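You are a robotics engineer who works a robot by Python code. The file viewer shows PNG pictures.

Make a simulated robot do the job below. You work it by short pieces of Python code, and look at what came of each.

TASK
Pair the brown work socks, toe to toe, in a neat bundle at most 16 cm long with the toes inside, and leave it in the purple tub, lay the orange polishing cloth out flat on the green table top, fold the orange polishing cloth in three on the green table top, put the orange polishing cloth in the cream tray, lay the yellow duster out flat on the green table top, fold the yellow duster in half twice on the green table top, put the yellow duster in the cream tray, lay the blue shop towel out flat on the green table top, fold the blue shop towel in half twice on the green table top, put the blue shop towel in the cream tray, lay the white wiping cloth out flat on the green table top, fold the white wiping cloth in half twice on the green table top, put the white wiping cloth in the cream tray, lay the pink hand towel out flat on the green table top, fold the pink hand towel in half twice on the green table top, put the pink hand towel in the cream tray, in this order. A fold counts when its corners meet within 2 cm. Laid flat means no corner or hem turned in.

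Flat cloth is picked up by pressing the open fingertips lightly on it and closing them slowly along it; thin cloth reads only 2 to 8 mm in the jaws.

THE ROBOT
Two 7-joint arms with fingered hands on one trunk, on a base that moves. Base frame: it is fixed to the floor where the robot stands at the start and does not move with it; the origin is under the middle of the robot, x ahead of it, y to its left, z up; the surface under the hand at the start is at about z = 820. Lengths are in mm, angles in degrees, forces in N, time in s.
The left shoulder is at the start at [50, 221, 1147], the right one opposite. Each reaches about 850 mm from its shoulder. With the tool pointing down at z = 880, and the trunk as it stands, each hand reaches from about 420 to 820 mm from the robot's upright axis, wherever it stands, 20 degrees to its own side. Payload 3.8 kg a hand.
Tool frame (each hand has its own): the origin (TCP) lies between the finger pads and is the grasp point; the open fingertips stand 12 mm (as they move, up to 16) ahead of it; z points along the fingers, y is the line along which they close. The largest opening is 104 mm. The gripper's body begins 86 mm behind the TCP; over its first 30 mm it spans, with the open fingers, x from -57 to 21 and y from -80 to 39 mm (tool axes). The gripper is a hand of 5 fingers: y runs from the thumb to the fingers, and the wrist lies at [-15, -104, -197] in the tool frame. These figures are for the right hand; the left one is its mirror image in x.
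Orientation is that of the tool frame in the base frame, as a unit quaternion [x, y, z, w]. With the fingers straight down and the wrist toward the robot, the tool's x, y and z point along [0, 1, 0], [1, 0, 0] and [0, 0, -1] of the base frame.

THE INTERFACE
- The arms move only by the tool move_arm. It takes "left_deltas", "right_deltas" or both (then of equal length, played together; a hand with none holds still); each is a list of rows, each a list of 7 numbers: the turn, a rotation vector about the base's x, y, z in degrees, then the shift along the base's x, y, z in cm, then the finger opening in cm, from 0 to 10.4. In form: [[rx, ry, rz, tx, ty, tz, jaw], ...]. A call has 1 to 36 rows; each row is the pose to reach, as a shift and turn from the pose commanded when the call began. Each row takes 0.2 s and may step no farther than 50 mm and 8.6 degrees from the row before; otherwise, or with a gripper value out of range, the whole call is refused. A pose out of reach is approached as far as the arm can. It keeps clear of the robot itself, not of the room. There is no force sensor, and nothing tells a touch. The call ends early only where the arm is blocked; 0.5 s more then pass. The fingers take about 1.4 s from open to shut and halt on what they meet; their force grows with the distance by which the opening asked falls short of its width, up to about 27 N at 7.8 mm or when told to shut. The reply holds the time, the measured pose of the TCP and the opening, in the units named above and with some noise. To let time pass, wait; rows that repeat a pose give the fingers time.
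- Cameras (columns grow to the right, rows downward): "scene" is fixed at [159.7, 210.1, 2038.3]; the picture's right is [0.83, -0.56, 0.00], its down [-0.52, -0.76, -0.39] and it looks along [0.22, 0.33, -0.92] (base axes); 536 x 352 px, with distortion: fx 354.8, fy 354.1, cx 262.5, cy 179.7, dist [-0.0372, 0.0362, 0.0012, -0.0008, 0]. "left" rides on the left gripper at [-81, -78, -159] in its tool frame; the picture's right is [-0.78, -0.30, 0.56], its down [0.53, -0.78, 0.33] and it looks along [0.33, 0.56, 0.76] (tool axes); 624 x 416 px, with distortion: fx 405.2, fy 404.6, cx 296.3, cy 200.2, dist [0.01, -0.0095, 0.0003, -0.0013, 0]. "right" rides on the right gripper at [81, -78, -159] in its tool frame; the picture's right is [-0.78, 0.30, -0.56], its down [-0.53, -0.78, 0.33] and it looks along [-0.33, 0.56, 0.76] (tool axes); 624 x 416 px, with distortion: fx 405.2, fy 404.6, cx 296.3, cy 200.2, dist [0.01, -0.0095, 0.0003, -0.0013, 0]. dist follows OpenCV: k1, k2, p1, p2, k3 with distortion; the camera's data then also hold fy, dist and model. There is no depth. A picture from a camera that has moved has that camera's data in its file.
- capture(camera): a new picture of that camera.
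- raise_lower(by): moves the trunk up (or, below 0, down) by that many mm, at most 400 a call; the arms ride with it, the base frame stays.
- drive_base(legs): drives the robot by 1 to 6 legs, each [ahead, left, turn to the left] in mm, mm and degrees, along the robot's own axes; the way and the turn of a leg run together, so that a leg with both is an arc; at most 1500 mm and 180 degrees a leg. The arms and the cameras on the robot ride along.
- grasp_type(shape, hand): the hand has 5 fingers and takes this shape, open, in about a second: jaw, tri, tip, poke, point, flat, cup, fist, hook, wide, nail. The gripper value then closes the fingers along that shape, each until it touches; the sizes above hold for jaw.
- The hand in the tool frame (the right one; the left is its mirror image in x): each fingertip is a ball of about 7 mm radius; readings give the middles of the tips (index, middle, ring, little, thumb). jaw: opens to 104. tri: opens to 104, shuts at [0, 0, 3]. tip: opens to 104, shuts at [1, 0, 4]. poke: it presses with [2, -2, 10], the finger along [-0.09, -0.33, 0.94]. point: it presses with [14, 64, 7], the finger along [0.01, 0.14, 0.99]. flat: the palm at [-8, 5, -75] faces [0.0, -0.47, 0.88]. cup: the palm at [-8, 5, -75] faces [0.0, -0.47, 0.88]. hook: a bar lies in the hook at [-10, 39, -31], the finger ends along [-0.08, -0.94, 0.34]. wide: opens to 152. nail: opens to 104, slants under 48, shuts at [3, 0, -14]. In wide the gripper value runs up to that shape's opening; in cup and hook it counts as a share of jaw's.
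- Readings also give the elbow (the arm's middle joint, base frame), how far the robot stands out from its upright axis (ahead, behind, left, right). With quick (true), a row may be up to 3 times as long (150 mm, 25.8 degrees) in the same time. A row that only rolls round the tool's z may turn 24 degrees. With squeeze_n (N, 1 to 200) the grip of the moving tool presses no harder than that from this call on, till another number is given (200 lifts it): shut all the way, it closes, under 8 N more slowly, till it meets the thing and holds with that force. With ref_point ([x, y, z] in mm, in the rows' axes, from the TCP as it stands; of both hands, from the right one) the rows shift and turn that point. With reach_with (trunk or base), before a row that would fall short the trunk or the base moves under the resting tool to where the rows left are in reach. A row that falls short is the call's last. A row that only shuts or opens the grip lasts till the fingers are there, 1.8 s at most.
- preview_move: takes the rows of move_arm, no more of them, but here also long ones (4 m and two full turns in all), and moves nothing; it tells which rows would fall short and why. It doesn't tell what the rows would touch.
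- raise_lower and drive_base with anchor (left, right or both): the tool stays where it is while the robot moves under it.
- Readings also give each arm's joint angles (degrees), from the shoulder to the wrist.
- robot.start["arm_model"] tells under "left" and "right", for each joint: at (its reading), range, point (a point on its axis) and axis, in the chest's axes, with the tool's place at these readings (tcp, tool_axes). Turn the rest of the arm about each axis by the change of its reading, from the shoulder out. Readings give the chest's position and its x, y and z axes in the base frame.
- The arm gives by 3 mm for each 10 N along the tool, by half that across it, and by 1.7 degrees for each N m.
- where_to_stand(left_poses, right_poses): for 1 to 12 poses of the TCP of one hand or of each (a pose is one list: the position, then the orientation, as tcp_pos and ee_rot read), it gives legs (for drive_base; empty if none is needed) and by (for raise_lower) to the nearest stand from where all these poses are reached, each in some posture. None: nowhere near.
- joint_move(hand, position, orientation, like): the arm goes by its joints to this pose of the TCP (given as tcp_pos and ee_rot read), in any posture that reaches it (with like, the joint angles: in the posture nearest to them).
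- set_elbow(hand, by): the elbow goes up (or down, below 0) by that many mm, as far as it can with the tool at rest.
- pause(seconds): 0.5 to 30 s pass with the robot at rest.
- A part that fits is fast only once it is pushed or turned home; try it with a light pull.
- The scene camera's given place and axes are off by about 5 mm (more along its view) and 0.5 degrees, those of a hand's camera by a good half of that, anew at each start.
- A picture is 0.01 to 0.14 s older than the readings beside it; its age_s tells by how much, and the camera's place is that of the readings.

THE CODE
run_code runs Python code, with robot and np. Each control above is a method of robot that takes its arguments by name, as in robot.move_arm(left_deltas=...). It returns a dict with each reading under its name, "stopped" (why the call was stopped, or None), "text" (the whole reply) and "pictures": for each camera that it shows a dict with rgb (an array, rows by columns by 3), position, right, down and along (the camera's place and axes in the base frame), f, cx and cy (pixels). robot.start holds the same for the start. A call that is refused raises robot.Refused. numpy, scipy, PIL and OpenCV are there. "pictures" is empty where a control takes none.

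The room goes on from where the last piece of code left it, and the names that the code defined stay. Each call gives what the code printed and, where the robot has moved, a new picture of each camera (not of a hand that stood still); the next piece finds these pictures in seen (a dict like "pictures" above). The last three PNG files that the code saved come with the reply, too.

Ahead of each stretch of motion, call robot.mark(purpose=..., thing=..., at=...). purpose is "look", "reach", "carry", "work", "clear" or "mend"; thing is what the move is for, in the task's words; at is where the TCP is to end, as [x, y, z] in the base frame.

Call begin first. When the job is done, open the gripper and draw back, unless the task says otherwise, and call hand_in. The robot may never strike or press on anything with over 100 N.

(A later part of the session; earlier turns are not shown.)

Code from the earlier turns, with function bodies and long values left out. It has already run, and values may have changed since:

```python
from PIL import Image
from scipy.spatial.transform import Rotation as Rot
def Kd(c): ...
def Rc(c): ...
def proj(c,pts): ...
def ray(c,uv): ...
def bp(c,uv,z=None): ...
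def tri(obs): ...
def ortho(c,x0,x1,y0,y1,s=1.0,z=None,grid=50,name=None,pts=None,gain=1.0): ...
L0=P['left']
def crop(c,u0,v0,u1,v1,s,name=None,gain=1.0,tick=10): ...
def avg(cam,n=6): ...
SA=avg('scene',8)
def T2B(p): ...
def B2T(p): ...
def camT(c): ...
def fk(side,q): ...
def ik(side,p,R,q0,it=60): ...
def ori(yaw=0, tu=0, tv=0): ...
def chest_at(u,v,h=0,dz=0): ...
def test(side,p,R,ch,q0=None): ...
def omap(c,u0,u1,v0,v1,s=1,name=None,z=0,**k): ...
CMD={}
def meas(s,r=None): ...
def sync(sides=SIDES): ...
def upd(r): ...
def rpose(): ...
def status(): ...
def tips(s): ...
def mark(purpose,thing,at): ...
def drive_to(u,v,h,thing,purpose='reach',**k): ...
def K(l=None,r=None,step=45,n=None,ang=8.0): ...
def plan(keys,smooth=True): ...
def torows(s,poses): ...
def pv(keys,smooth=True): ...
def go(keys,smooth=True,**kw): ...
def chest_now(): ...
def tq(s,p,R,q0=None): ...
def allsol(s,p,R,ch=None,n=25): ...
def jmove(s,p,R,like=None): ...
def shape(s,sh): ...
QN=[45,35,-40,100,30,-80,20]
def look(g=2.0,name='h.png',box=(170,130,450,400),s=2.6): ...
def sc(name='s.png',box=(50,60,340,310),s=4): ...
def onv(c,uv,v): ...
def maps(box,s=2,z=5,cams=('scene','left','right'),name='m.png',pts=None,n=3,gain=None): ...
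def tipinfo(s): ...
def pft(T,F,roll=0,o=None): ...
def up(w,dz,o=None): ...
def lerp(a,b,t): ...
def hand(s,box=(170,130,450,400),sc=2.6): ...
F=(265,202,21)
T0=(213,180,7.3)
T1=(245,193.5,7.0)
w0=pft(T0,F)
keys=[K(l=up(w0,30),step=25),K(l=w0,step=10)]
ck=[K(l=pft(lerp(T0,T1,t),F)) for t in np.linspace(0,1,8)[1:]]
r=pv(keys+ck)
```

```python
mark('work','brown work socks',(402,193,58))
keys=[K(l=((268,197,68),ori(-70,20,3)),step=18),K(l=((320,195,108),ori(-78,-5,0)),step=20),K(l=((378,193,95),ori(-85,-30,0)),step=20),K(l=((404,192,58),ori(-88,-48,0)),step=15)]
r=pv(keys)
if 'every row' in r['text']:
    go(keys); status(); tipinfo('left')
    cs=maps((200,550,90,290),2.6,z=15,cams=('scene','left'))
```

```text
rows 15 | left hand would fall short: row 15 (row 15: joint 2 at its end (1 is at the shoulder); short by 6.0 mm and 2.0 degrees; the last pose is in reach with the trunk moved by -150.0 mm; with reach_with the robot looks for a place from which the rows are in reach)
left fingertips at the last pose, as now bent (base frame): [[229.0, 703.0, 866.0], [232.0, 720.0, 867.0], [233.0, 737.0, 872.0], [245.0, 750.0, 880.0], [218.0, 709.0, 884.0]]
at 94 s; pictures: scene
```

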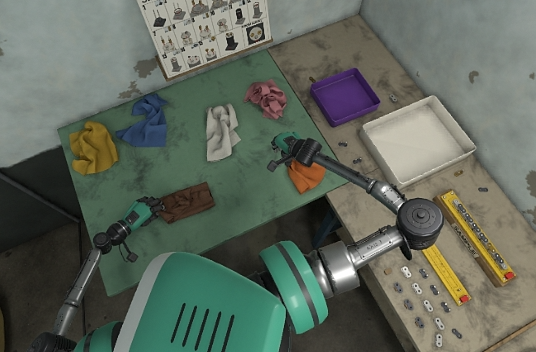

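```python
keys=[K(l=((268,197,68),ori(-70,20,3)),step=18),K(l=((320,195,108),ori(-76,-5,0)),step=20),K(l=((378,193,95),ori(-80,-28,0)),step=20),K(l=((403,192,58),ori(-80,-43,3)),step=15)]
r=pv(keys)
if 'every row' in r['text']:
    go(keys); status(); tipinfo('left')
    cs=maps((200,550,90,290),2.6,z=15,cams=('scene','left'))
```

```text
rows 13 | every row is in reach
left fingertips at the last pose, as now bent (base frame): [[230.0, 705.0, 866.0], [231.0, 722.0, 870.0], [230.0, 738.0, 876.0], [240.0, 751.0, 887.0], [216.0, 708.0, 883.0]]
t 96.8 robot uvh [ 303.6 -288.    -0.9] chest [ 303. -299.  413.] pitch 3.6 out [545.0, 370.0, 350.0, 580.0]
left [404.2 192.2  58.7] err [1.2 0.2 0.7] 0.2 open 12.5 jaw q [  82.  -14. -100.   48.   75.  -79.  -17.] elb [186.  10. 347.]
right [701.1 129.  171.3] err [ 1.1 -1.   1.3] 0.2 open 44.0 tri q [ 41. 102. -50. 123.  71. -42.  35.] elb [ 812. -280.  455.]
left open 12.5 err [1.2 0.2 0.7] [[-6.0, 10.7, 2.9], [10.9, 11.3, 3.4], [-0.9, -8.9, 0.9]] [[410.7, 188.6, 48.5], [408.9, 205.3, 50.6], [397.3, 189.6, 63.8]]
at 97 s; pictures: scene, left, m.png
```

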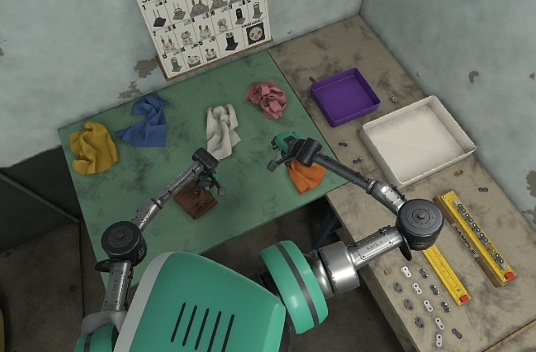

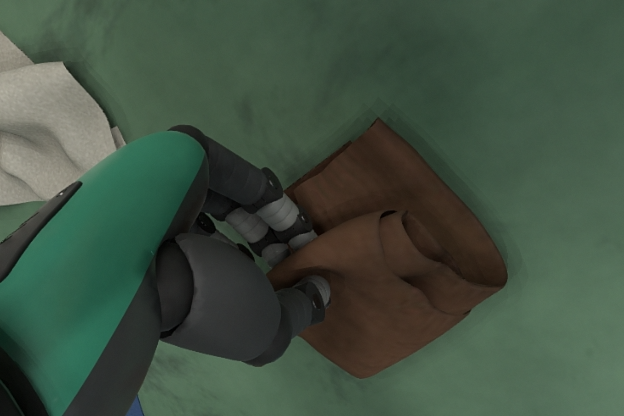

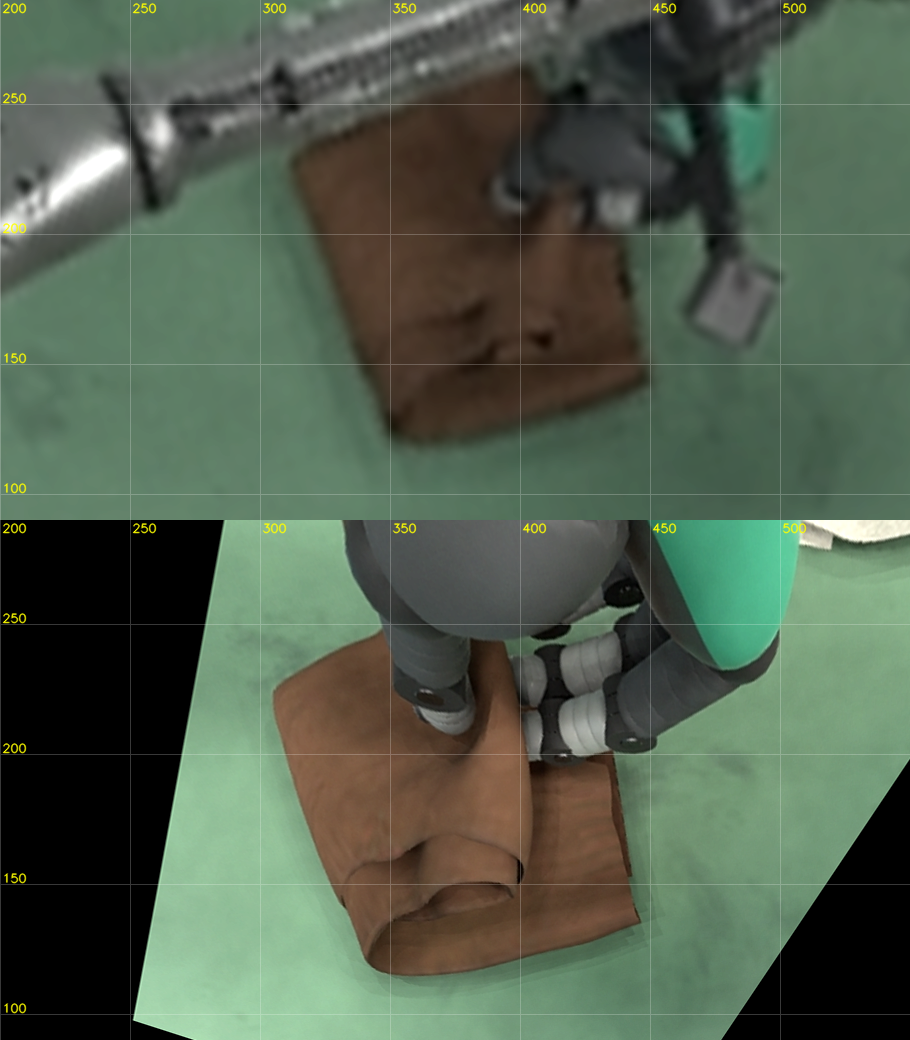

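```python
mark('clear','brown work socks',(420,195,100))
keys=[K(l=((406,194,46),),step=6),K(l=((404,194,50),None,32),n=3),K(l=((420,197,80),ori(-78,-30,3),45),step=14),K(l=((330,200,140),ori(-45,-10,0),60),step=40),K(l=((150,180,130),ori(-10,0,0),60),step=45)]
r=pv(keys)
if 'every row' in r['text']:
    go(keys,squeeze_n=9); status()
    cs=maps((200,550,90,290),2.6,z=15,cams=('scene','left'))
```

```text
rows 19 | every row is in reach
left fingertips at the last pose, as now bent (base frame): [[-20.0, 741.0, 948.0], [-36.0, 746.0, 948.0], [-54.0, 748.0, 950.0], [-67.0, 755.0, 963.0], [-31.0, 723.0, 950.0]]
t 101.3 robot uvh [ 303.5 -288.    -0.9] chest [ 302. -301.  413.] pitch 3.6 out [537.0, 370.0, 532.0, 579.0]
left [147.9 180.6 131. ] err [-2.1  0.6  1. ] 0.4 open 58.5 jaw q [ 67.  61. -76. 123.  44. -67.  58.] elb [-160. -103.  344.]
right [700.8 128.7 171.3] err [ 0.8 -1.3  1.3] 0.2 open 44.0 tri q [ 41. 102. -50. 123.  70. -42.  36.] elb [ 813. -279.  454.]
at 101 s; pictures: scene, left, m.png
```

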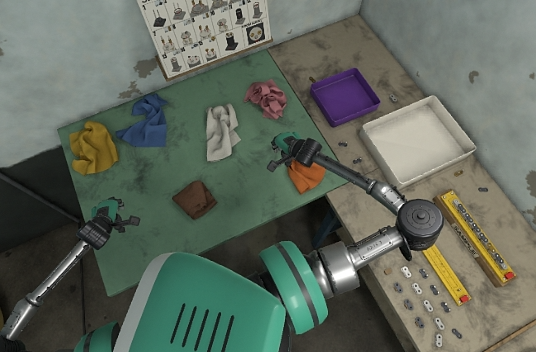

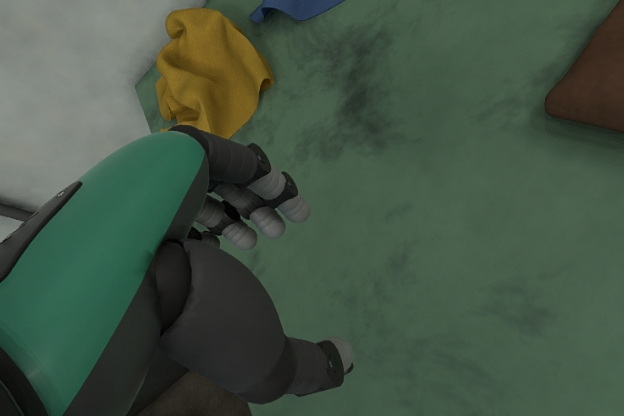

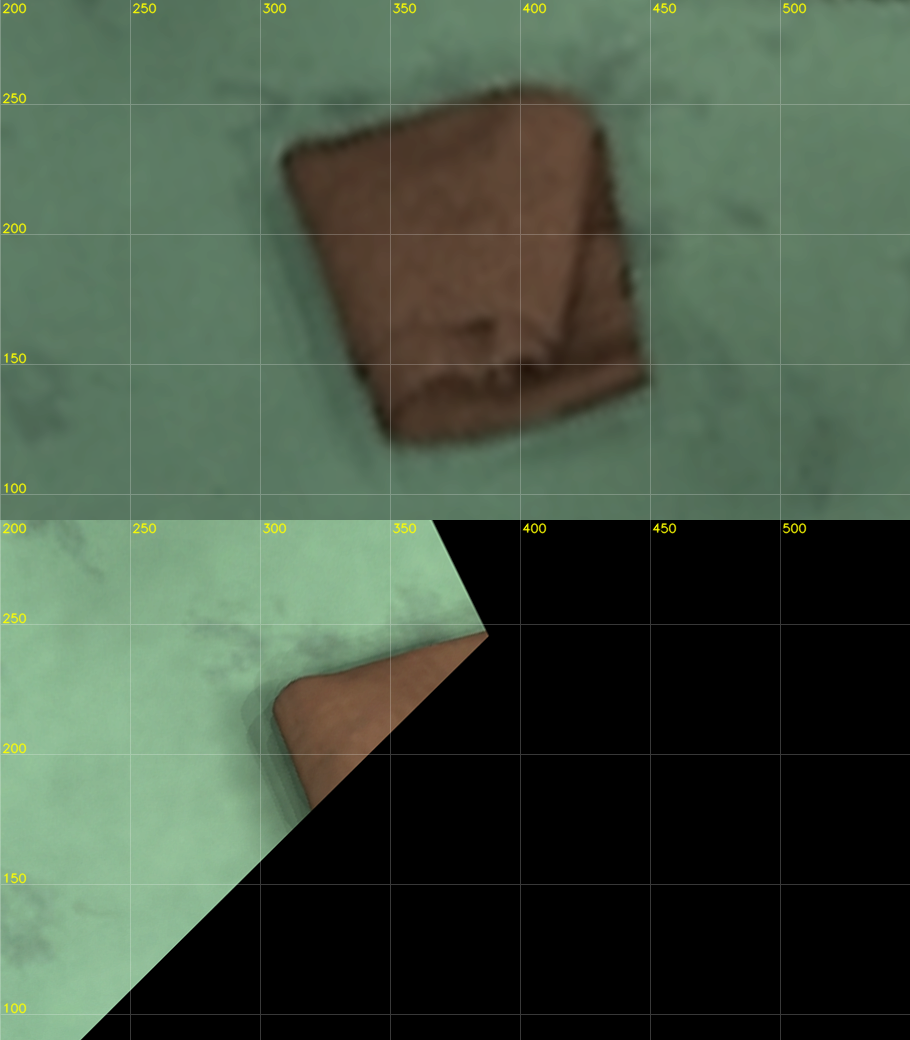

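```python
px=(np.array([(750,963),(800,975),(850,1005),(888,1050)])+.5)/3-.5
for z in (150,250,350): print(z,bp(SA,px,z)[:,:2].round().tolist(),np.linalg.norm(bp(SA,px,z)[:,:2],axis=1).round())
S2=avg('scene',6)
crop(S2,290,50,500,260,5.5,'a.png',gain=1.2,tick=10)
crop(L0,80,0,520,260,2.6,'b.png',gain=1.8,tick=20);
```

```text
150 [[132.0, 282.0], [190.0, 221.0], [232.0, 137.0], [244.0, 48.0]] [312. 291. 269. 248.]
250 [[133.0, 278.0], [188.0, 220.0], [228.0, 141.0], [239.0, 57.0]] [309. 290. 268. 246.]
350 [[135.0, 275.0], [187.0, 219.0], [224.0, 145.0], [235.0, 65.0]] [306. 288. 267. 244.]
at 101 s; pictures: a.png, b.png
```

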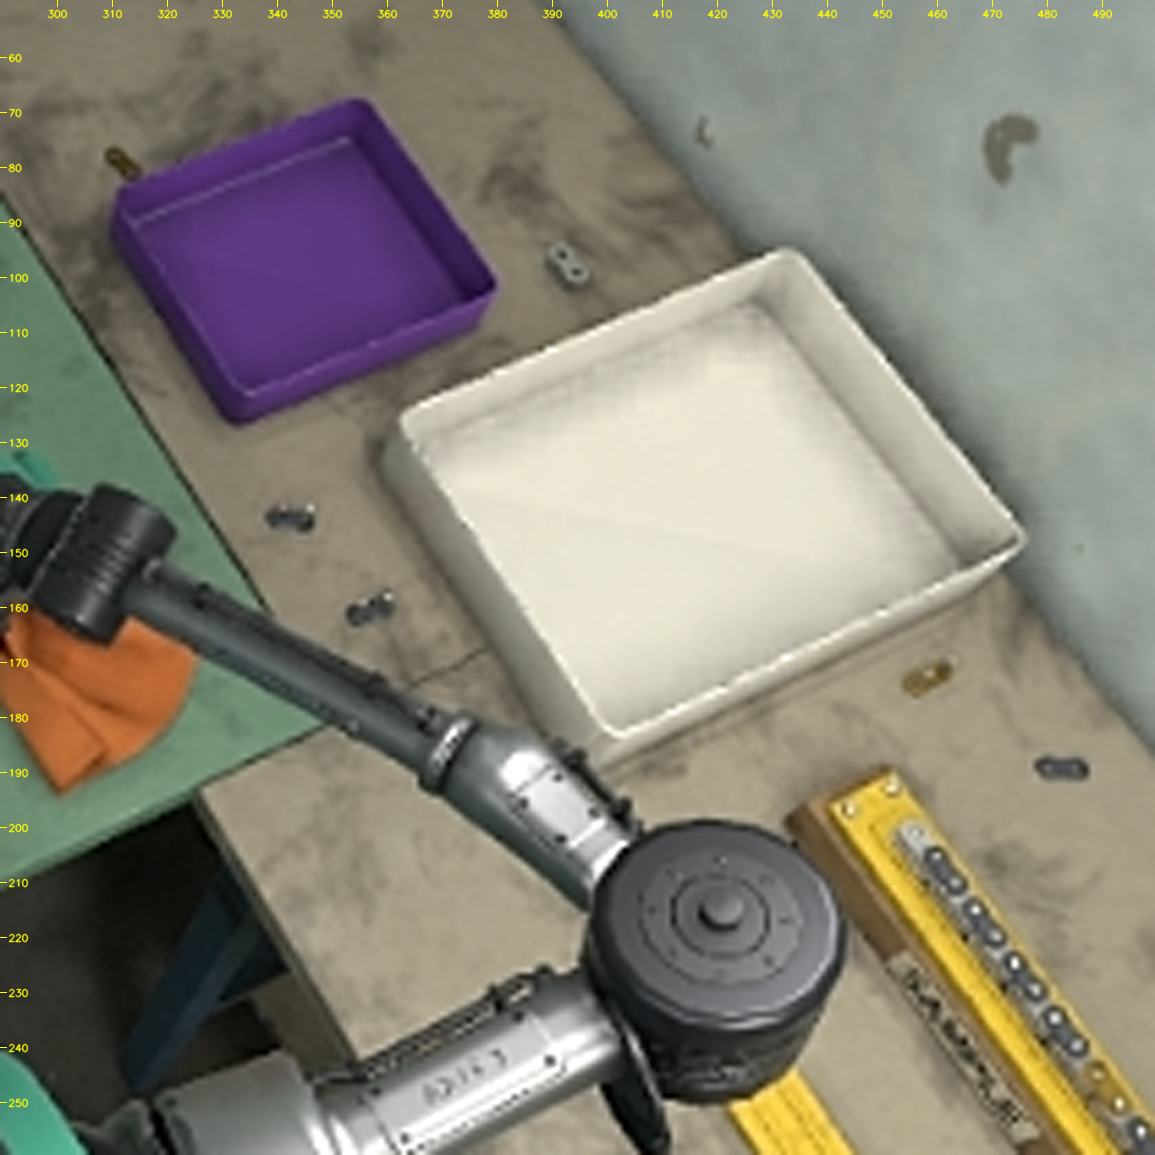

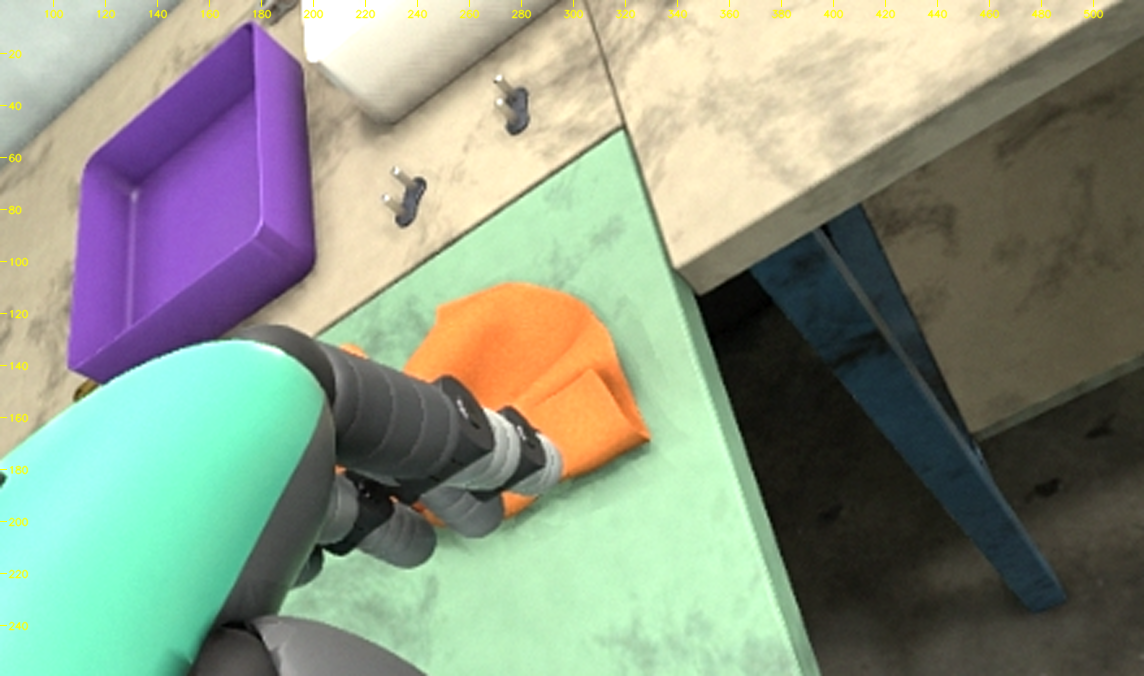

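```python
cS=camT(S2);cL=camT(L0)
print('tub rim near-left',tri([(cS,(334,121.5)),(cL,(180,88))]))
print('tub rim near-right',tri([(cS,(379.5,101.5)),(cL,(177,8.5))]))
print('tub rim far-right',tri([(cS,(355.5,67.5)),(cL,(112,62))]))
print('tub rim far-left',tri([(cS,(311,83.5)),(cL,(106,141))]))
print('tray rim far-left',tri([(cS,(363,125.5)),(cL,(199,23))]))
print('leg foot',bp(cS,[(314,248),(311,241)],-820).round(),bp(cL,[(478,234),(489,230)],-820).round())
for z in (50,55,60):print(z,'tub',bp(cS,[(334,121.5),(379.5,101.5),(355.5,67.5),(311,83.5)],z).round().tolist())
for z in (70,80):print(z,'tray',bp(cS,[(402,183.5),(475.5,147.5),(433,95),(363,125.5)],z).round().tolist())
print('tray floor',bp(cS,[(464.5,153),(427,103),(367,131)],3).round().tolist(), 'outer',bp(cS,[(399,190),(359,135)],0).round().tolist())
```

```text
tub rim near-left (array([987.44964938, 230.79216704,  47.30490936]), [3.7, 3.7])
tub rim near-right (array([1199.13334613,  228.55258859,   47.81599412]), [6.3, 6.3])
tub rim far-right (array([1202.30505433,  416.48917877,   52.35982006]), [3.8, 3.8])
tub rim far-left (array([998.78082547, 429.88185011,  45.88535358]), [4.2, 4.2])
tray rim far-left (array([1066.14573349,  157.23301212,   68.70537091]), [3.4, 3.4])
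leg foot [[ 870.  -49. -820.]
 [ 874.   -5. -820.]] [[ 869.  -28. -820.]
 [ 869.  -59. -820.]]
50 tub [[985.0, 233.0, 50.0], [1196.0, 234.0, 50.0], [1202.0, 422.0, 50.0], [994.0, 431.0, 50.0]]
55 tub [[982.0, 231.0, 55.0], [1193.0, 232.0, 55.0], [1199.0, 418.0, 55.0], [992.0, 428.0, 55.0]]
60 tub [[980.0, 228.0, 60.0], [1190.0, 229.0, 60.0], [1196.0, 415.0, 60.0], [989.0, 424.0, 60.0]]
70 tray [[1059.0, -102.0, 70.0], [1390.0, -104.0, 70.0], [1393.0, 157.0, 70.0], [1065.0, 160.0, 70.0]]
80 tray [[1054.0, -104.0, 80.0], [1381.0, -106.0, 80.0], [1384.0, 153.0, 80.0], [1059.0, 156.0, 80.0]]
tray floor [[1392.0, -92.0, 3.0], [1402.0, 163.0, 3.0], [1104.0, 159.0, 3.0]] outer [[1074.0, -106.0, 0.0], [1066.0, 159.0, 0.0]]
at 101 s; pictures: none, as the robot has not moved
```

```python
F=(372,190,30);T0=(312,167,7.5);T1=(345,180,7.5)
for T in (T0,T1):
    w=pft(T,F); print(w[0].round(),w[2],tq('right',w[0],w[1],QN))
def chest_for(u,v,h,by=0):
    # by relative to the start height; pitch and offset from the two trunk readings
    pitch=np.radians(8.1-by*4.5/80); Rz=Rot.from_euler('z',90+h,degrees=True).as_matrix()
    return np.array([u,v,332+by])+Rz@np.array([10.6-by*23/80,0,0]), Rz@Rot.from_euler('y',pitch).as_matrix()
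for st in [(440,-290,0,80),(440,-250,0,80),(440,-250,-15,80),(440,-250,0,0)]:
    for p,o in [((1075,310,25),(-45,18,18)),((1100,335,110),(-45,18,18)),((1200,30,20),(-70,25,8))]:
        print(st,p,test('right',p,ori(*o),chest_for(*st),QN))
```

```text
[341. 178.  22.] 55.08267033540915 (array([  26.,  -19.,  -39.,   66.,  -57., -111.,   97.]), np.float64(0.0), np.float64(0.0), array([ 412., -139.,  170.]))
[356. 184.  22.] 23.541072781186926 (array([  31.,  -22.,  -43.,   47.,  -68., -113.,  106.]), np.float64(2.7), np.float64(0.3), array([ 398., -124.,  186.]))
(440, -290, 0, 80) (1075, 310, 25) (array([ 33.,  43., -16.,  51.,  -7., -33.,  62.]), np.float64(0.0), np.float64(0.0), array([ 853., -130.,  231.]))
(440, -290, 0, 80) (1100, 335, 110) (array([ 43.,  46., -18.,  50.,   5., -38.,  49.]), np.float64(0.0), np.float64(0.0), array([ 866., -109.,  266.]))
(440, -290, 0, 80) (1200, 30, 20) (array([  1.,  93., -49.,  83.,   6., -49., 134.]), np.float64(0.0), np.float64(0.0), array([ 954., -244.,  400.]))
(440, -250, 0, 80) (1075, 310, 25) (array([ 20.,  48., -12.,  65.,  -5., -37.,  66.]), np.float64(0.0), np.float64(0.0), array([ 875., -138.,  228.]))
(440, -250, 0, 80) (1100, 335, 110) (array([ 30.,  53., -14.,  65.,   8., -42.,  54.]), np.float64(0.0), np.float64(0.0), array([ 891., -118.,  260.]))
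(440, -250, 0, 80) (1200, 30, 20) (array([ 11.,  97., -66.,  88.,   2., -49., 143.]), np.float64(0.0), np.float64(0.0), array([ 954., -212.,  422.]))
(440, -250, -15, 80) (1075, 310, 25) (array([ 46.,  28., -25.,  43., -11., -30.,  57.]), np.float64(0.0), np.float64(0.0), array([ 833., -122.,  233.]))
(440, -250, -15, 80) (1100, 335, 110) (array([ 56.,  30., -27.,  41.,   1., -35.,  45.]), np.float64(0.0), np.float64(0.0), array([ 847., -100.,  273.]))
(440, -250, -15, 80) (1200, 30, 20) (array([ -1.,  57.,  -6.,  80.,  -8., -48.,  85.]), np.float64(0.0), np.float64(0.0), array([ 901., -328.,  248.]))
(440, -250, 0, 0) (1075, 310, 25) (array([ 15.,  60.,  -6.,  82.,   7., -47.,  64.]), np.float64(0.0), np.float64(0.0), array([ 913., -152.,  183.]))
(440, -250, 0, 0) (1100, 335, 110) (array([ 29.,  63.,  -8.,  78.,  18., -51.,  51.]), np.float64(0.0), np.float64(0.0), array([ 919., -123.,  210.]))
(440, -250, 0, 0) (1200, 30, 20) (array([ 44., 112., -86., 101.,   6., -47., 132.]), np.float64(0.0), np.float64(0.0), array([ 943., -246.,  394.]))
at 101 s; pictures: none, as the robot has not moved
```

```python
F=np.array((366,190,34));dv=np.array([.707,.707,0]);T0=F-62*dv;T0[2]=8;T1=F-32*dv;T1[2]=8
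w0=pft(T0,F)
mark('reach','brown work socks',w0[0])
shape('right','jaw')
keys=[K(l=((40,170,150),ori(0,0,0)),r=((500,170,140),ori(-20,5,10),80),step=45),K(l=((-10,170,160),),r=up(w0,55),step=40),K(r=up(w0,12),step=15)]
ck=[K(r=w0,step=6)]+[K(r=pft(lerp(T0,T1,t),F)) for t in np.linspace(0,1,6)[1:]]
r=pv(keys+ck)
if 'every row' in r['text']:
    go(keys); status(); tipinfo('right'); Image.fromarray(hand('right',(100,60,450,400))).save('h.png')
```

```text
rows 20 | every row is in reach
left fingertips at the last pose, as now bent (base frame): [[-178.0, 780.0, 977.0], [-195.0, 782.0, 977.0], [-212.0, 786.0, 981.0], [-226.0, 790.0, 993.0], [-195.0, 707.0, 978.0]]
right fingertips at the last pose, as now bent (base frame): [[204.0, 733.0, 881.0], [215.0, 721.0, 881.0], [222.0, 704.0, 881.0], [219.0, 683.0, 890.0], [136.0, 675.0, 805.0]]
t 105.2 robot uvh [ 303.5 -288.    -0.9] chest [ 302. -300.  414.] pitch 3.5 out [522.0, 370.0, 578.0, 307.0]
left [-10.9 170.6 159.5] err [-0.9  0.6 -0.5] 0.2 open 58.5 jaw q [ 65.  86. -71. 124.  56. -57.  49.] elb [-206. -207.  396.]
right [340.9 167.   37.9] err [-2.2 -0.   1.6] 0.4 open 53.9 jaw q [  29.    4.  -63.   91.  -37. -110.   92.] elb [ 519. -123.  153.]
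right open 53.9 err [-2.2 -0.   1.6] [[6.4, 33.5, 4.1], [-10.4, 34.2, 4.1], [0.6, -35.6, 3.4]] [[359.3, 194.3, 47.6], [371.6, 182.9, 47.8], [318.2, 145.4, 20.5]]
at 105 s; pictures: scene, right, left, h.png
```

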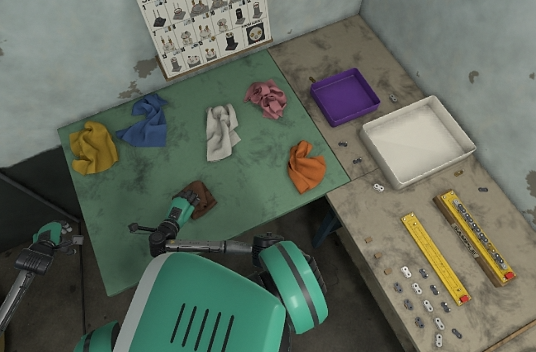

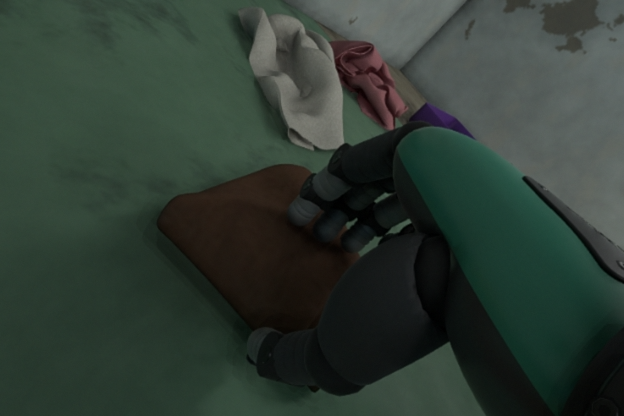

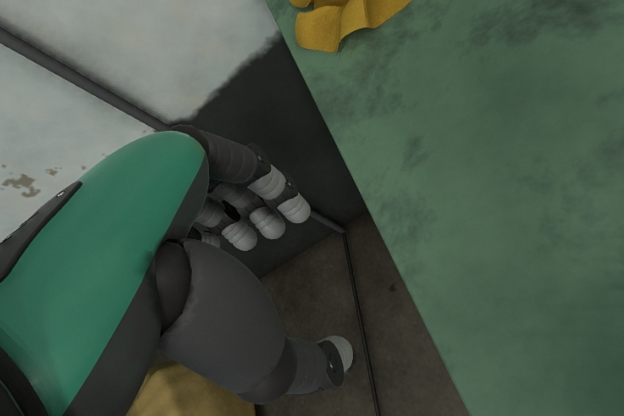

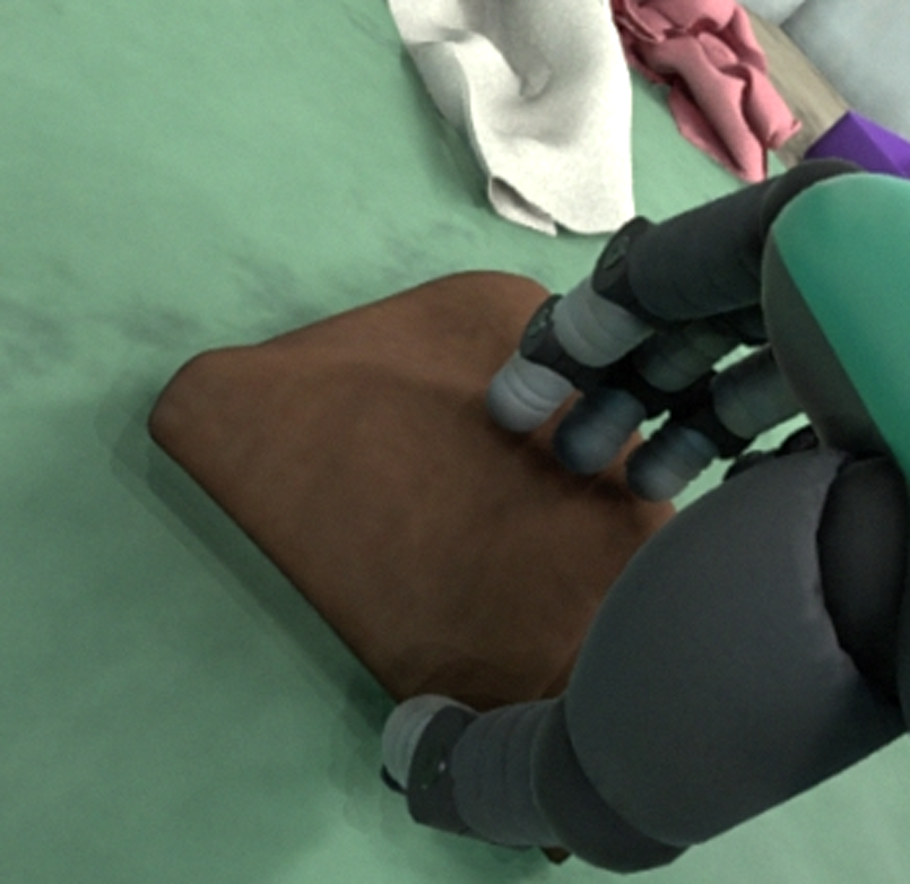

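```python
go(ck+[K(r=(None,None,0),n=6)],squeeze_n=10); tipinfo('right'); a=hand('right',(130,100,450,400),2.2)
p=CMD['right'][0]
mark('carry','brown work socks',p+[10,0,110])
go([K(r=(p+[0,0,25],),step=8),K(r=(p+[25,0,85],),step=15)]); tipinfo('right')
Image.fromarray(np.hstack([a,hand('right',(130,100,450,400),2.2)])).save('h.png')
```

```text
right open 20.3 err [-0.8 -1.1  2.2] [[5.8, 15.2, 3.0], [-11.8, 16.5, 3.1], [1.2, -10.9, 0.6]] [[357.7, 189.6, 33.6], [370.9, 177.9, 34.3], [345.8, 171.3, 18.3]]
right open 13.2 err [-0.1 -1.1  1.8] [[6.2, 14.7, 4.3], [-12.1, 14.1, 4.8], [1.2, -11.0, 1.7]] [[383.5, 190.2, 116.8], [396.3, 177.1, 116.0], [371.9, 171.7, 102.1]]
at 111 s; pictures: scene, right, h.png
```

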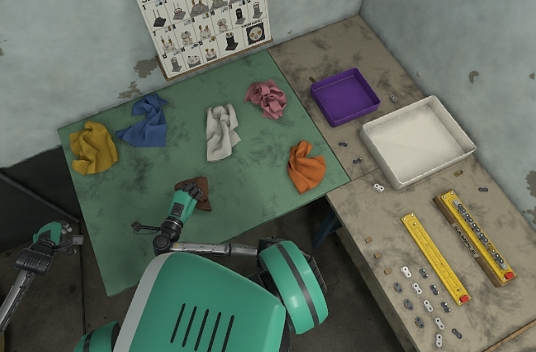

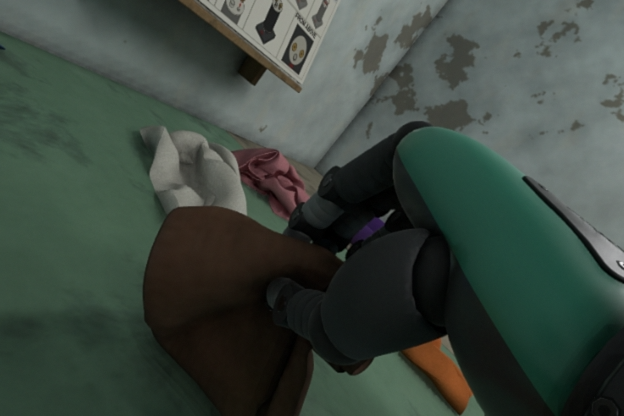

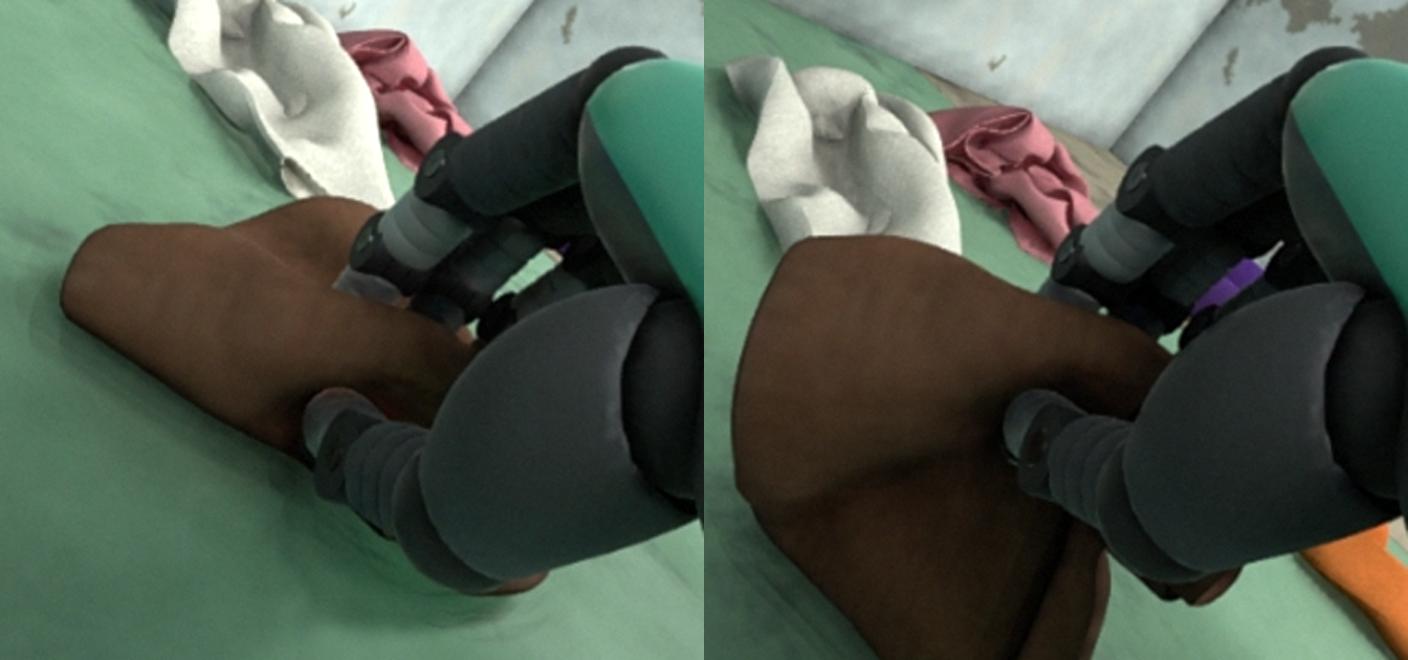

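```python
c=avg('scene',6); crop(c,160,160,240,235,12,'a.png',gain=2,tick=10)
c=avg('right',4); crop(c,110,180,420,416,3,'b.png',gain=3.5,tick=20);
```

```text
at 111 s; pictures: a.png, b.png
```

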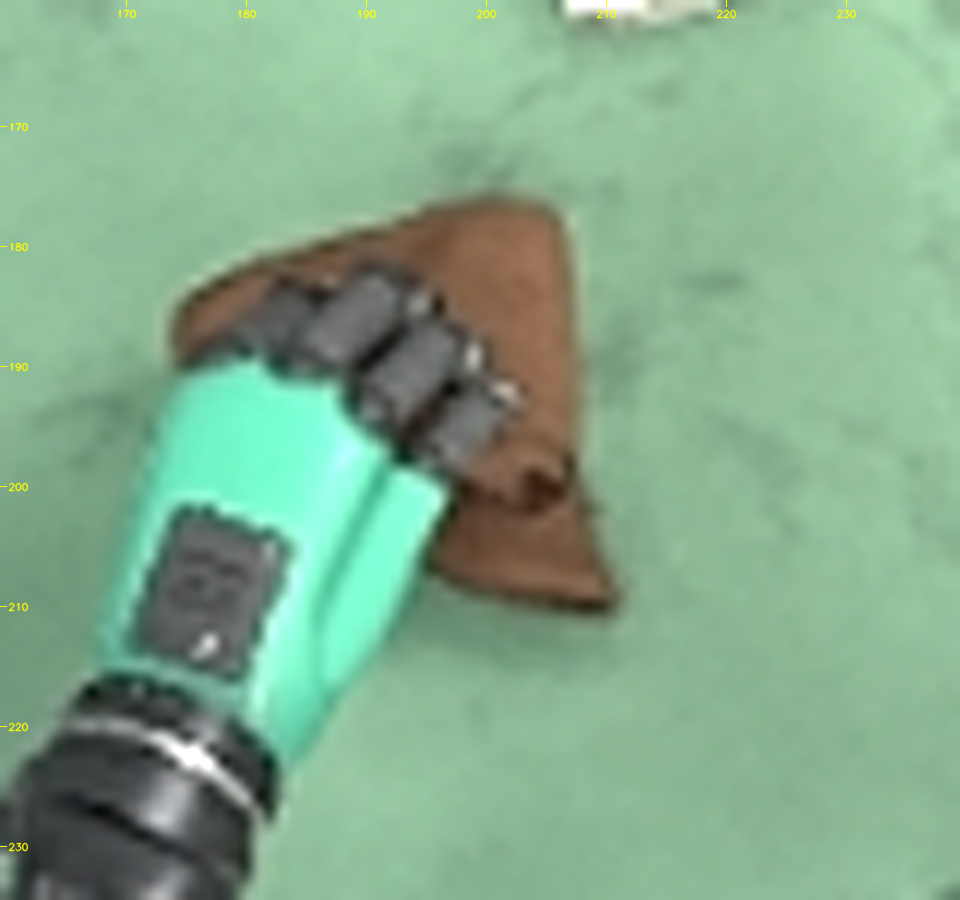

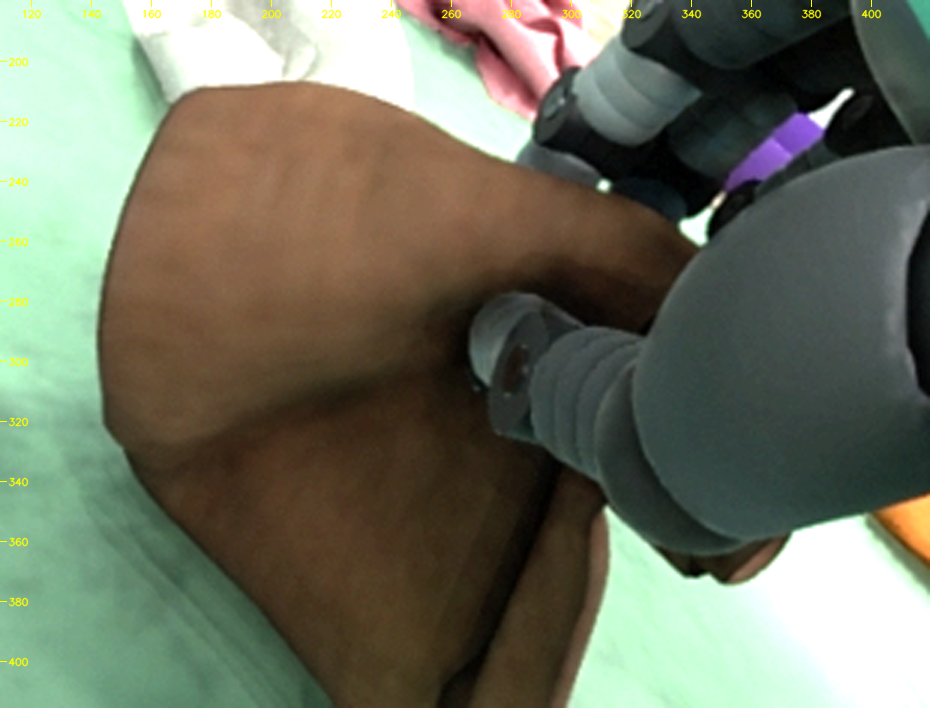

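```python
mark('carry','brown work socks',(520,190,195))
go([K(r=((430,185,175),),step=22),K(r=((560,195,200),),step=30)])
drive_to(440,-258,0,'brown work socks','carry'); status(); tipinfo('right')
keys=[K(r=((950,270,195),ori(-55,29,21)),step=40),K(r=((1125,335,150),ori(-60,31,18)),step=30),K(r=((1130,336,112),),step=15),K(r=((1095,330,62),ori(-60,24,14)),step=14),K(r=((1066,324,32),ori(-60,18,10)),step=12)]
r=pv(keys)
```

```text
t 115.3 robot uvh [ 438.2 -252.2    0.1] chest [ 441. -270.  414.] pitch 3.6 out [522.0, 383.0, 576.0, 387.0]
left [121.4 195.6 162.3] err [0. 0. 0.] 0.0 open 58.5 jaw q [ 65.  86. -71. 124.  56. -57.  49.] elb [ -70. -181.  396.]
right [689.5 229.2 201.3] err [0. 0. 0.] 0.0 open 12.5 jaw q [ 15.  23. -32. 125. -50. -96.  62.] elb [ 761. -151.  145.]
right open 12.5 err [0. 0. 0.] [[6.1, 14.6, 3.5], [-11.5, 13.6, 4.1], [1.2, -11.0, 1.7]] [[694.4, 243.0, 208.2], [706.8, 230.5, 207.0], [683.5, 224.9, 192.9]]
rows 26 | every row is in reach
right fingertips at the last pose, as now bent (base frame): [[908.0, 761.0, 854.0], [914.0, 745.0, 854.0], [917.0, 727.0, 855.0], [918.0, 713.0, 868.0], [888.0, 747.0, 847.0]]
at 116 s; pictures: scene, right, left
```

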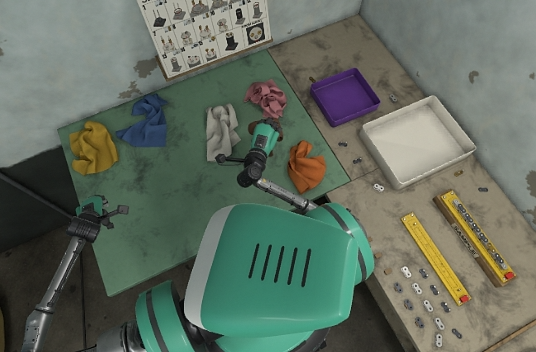

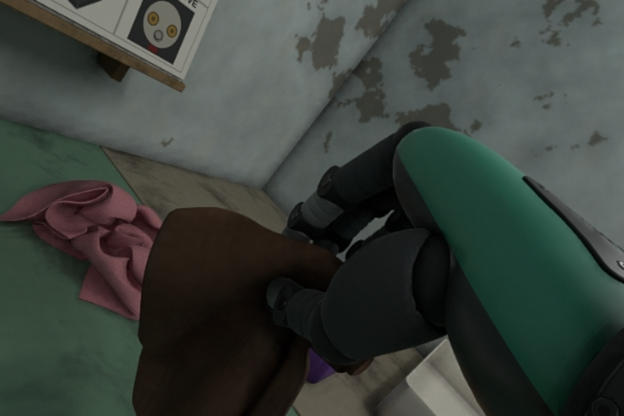

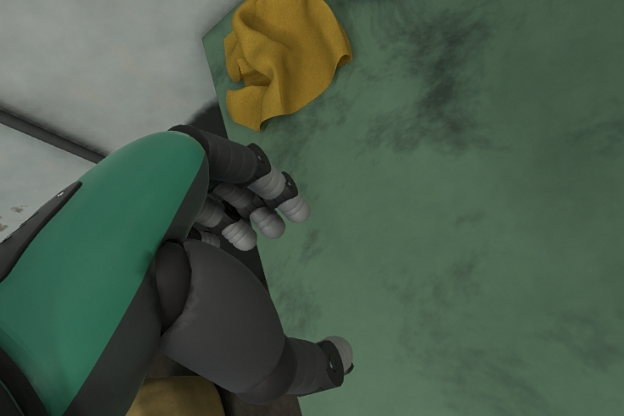

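```python
mark('carry','brown work socks',(1064,324,32))
keys=[K(r=((1010,300,203),ori(-57,30,20)),step=40),K(r=((1135,338,172),ori(-60,33,19)),step=30),K(r=((1134,337,132),ori(-60,31,18)),step=15),K(r=((1098,330,78),ori(-60,26,15)),step=14),K(r=((1064,324,32),ori(-60,19,11)),step=12)]
r=pv(keys)
if 'every row' in r['text']:
    go(keys); status(); tipinfo('right')
    c=avg('scene',4); crop(c,290,55,400,140,9,'a.png',gain=1.8,tick=10)
```

```text
rows 27 | every row is in reach
right fingertips at the last pose, as now bent (base frame): [[906.0, 761.0, 854.0], [912.0, 745.0, 854.0], [915.0, 728.0, 856.0], [915.0, 713.0, 868.0], [886.0, 747.0, 847.0]]
t 122.1 robot uvh [ 437.7 -252.4    0.1] chest [ 438. -270.  414.] pitch 3.5 out [609.0, 383.0, 578.0, 669.0]
left [118.6 195.3 160.4] err [-2.8 -0.3 -1.9] 0.3 open 58.5 jaw q [ 65.  86. -71. 124.  56. -57.  49.] elb [ -72. -184.  398.]
right [1062.9  322.7   34.7] err [-1.1 -1.3  2.7] 0.3 open 12.0 jaw q [ 32.  34.  -4.  56. -20. -51.  64.] elb [822. -85. 214.]
right open 12.0 err [-1.1 -1.3  2.7] [[6.1, 13.3, 4.4], [-11.5, 13.0, 3.4], [0.1, -11.7, 1.7]] [[1071.9, 335.0, 35.6], [1080.2, 319.5, 36.5], [1054.0, 317.6, 28.7]]
at 123 s; pictures: scene, right, a.png
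```

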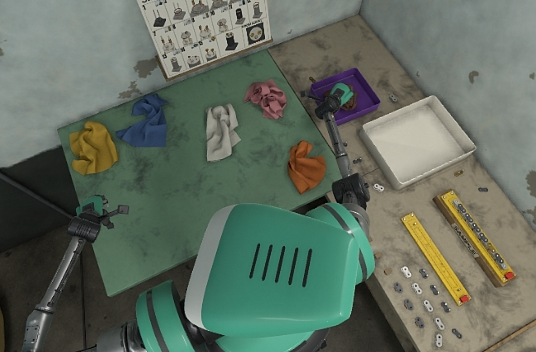

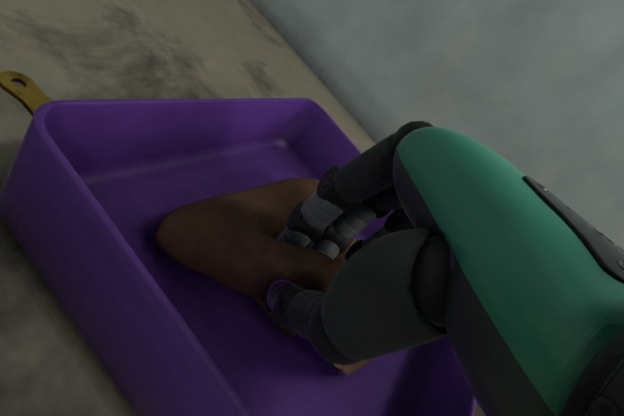

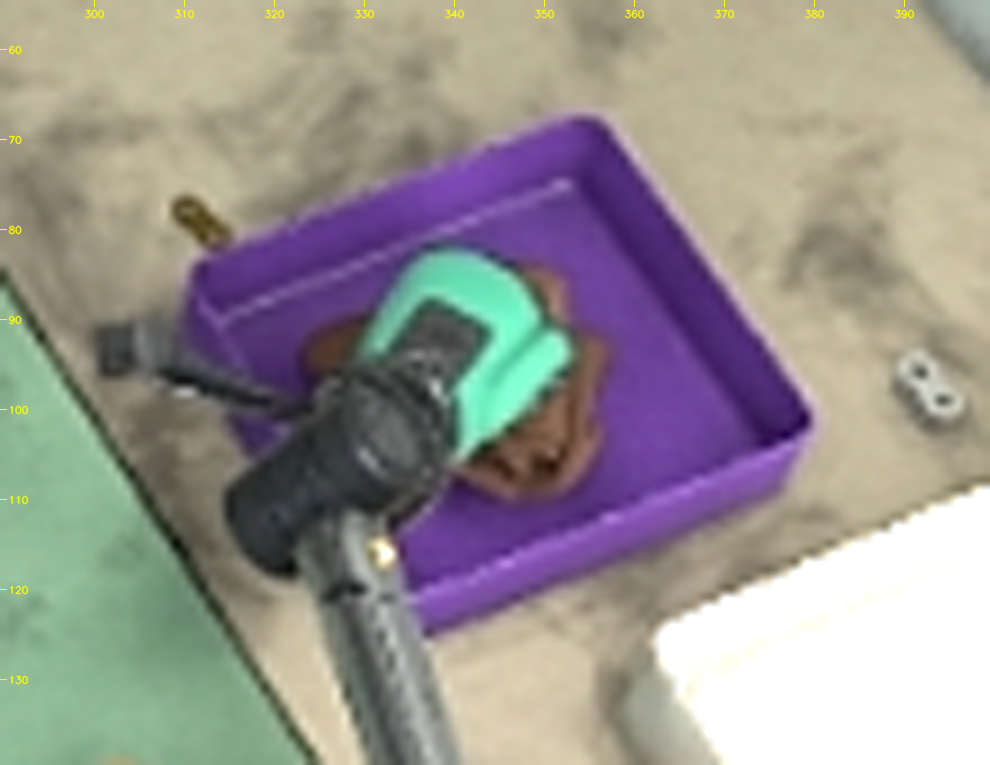

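```python
mark('clear','brown work socks',(1060,290,130))
go([K(r=((1062,323,35),None,42),n=4),K(r=((1062,318,85),None,48),step=14),K(r=((1085,270,150),ori(-30,10,10),60),step=25)]); status()
c=avg('scene',4); crop(c,290,55,400,140,9,'a.png',gain=1.8,tick=10)
cr=avg('right',4); omap(cr,970,1220,210,450,3.5,'b.png',gain=2.6,z=20);
```

```text
t 126.5 robot uvh [ 437.7 -252.4    0.1] chest [ 439. -270.  413.] pitch 3.6 out [578.0, 383.0, 578.0, 709.0]
left [118.9 195.8 160.4] err [-2.5  0.2 -1.9] 0.3 open 58.5 jaw q [ 65.  86. -71. 124.  56. -57.  49.] elb [ -72. -184.  399.]
right [1083.5  269.6  150.2] err [-1.5 -0.4  0.2] 0.3 open 58.9 jaw q [ 16.  56.  10.  78.  34. -55.  17.] elb [ 904. -165.  263.]
at 127 s; pictures: scene, right, a.png, b.png
```

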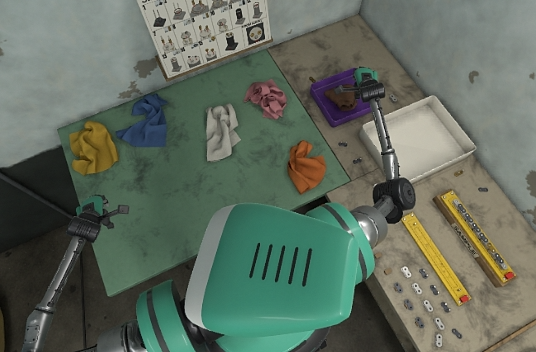

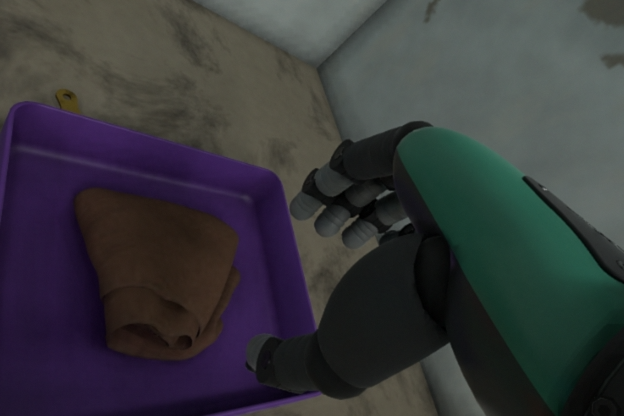

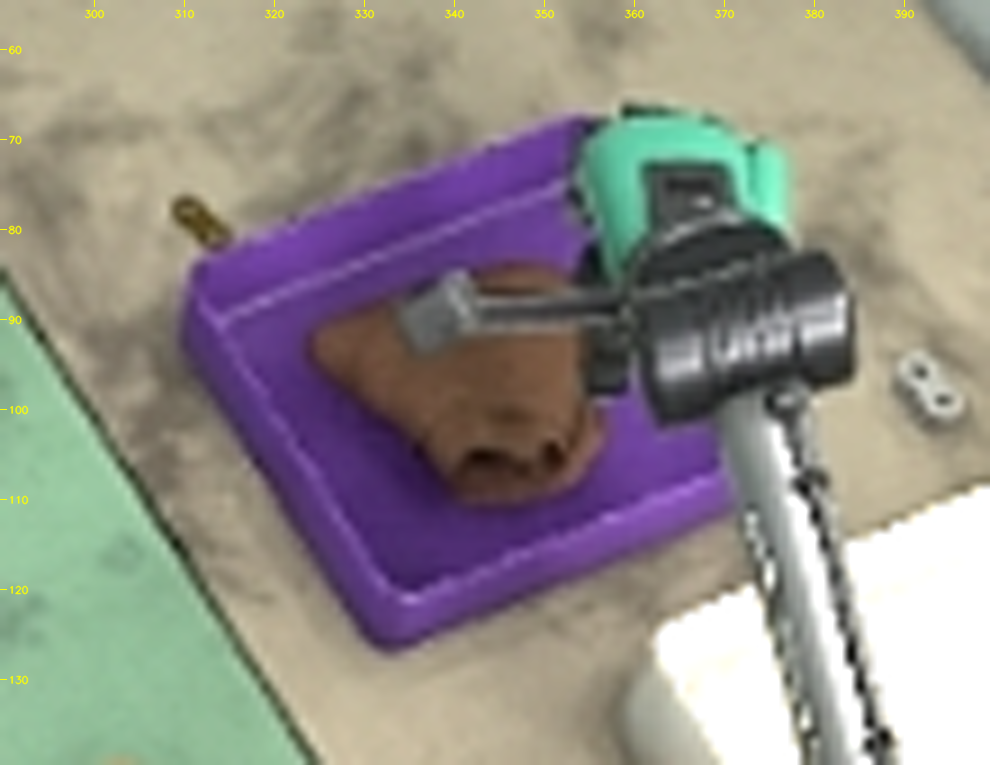

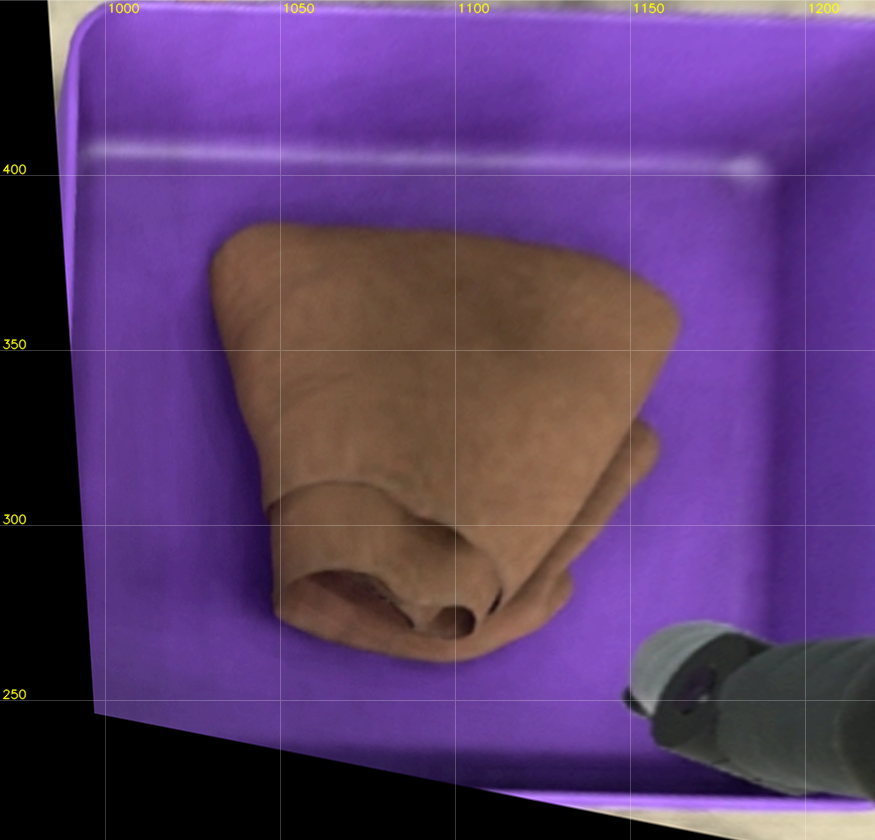

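```python
cr=avg('right',10); crop(cr,60,170,270,380,5,'a.png',gain=3.0,tick=20);
```

```text
at 127 s; pictures: a.png
```

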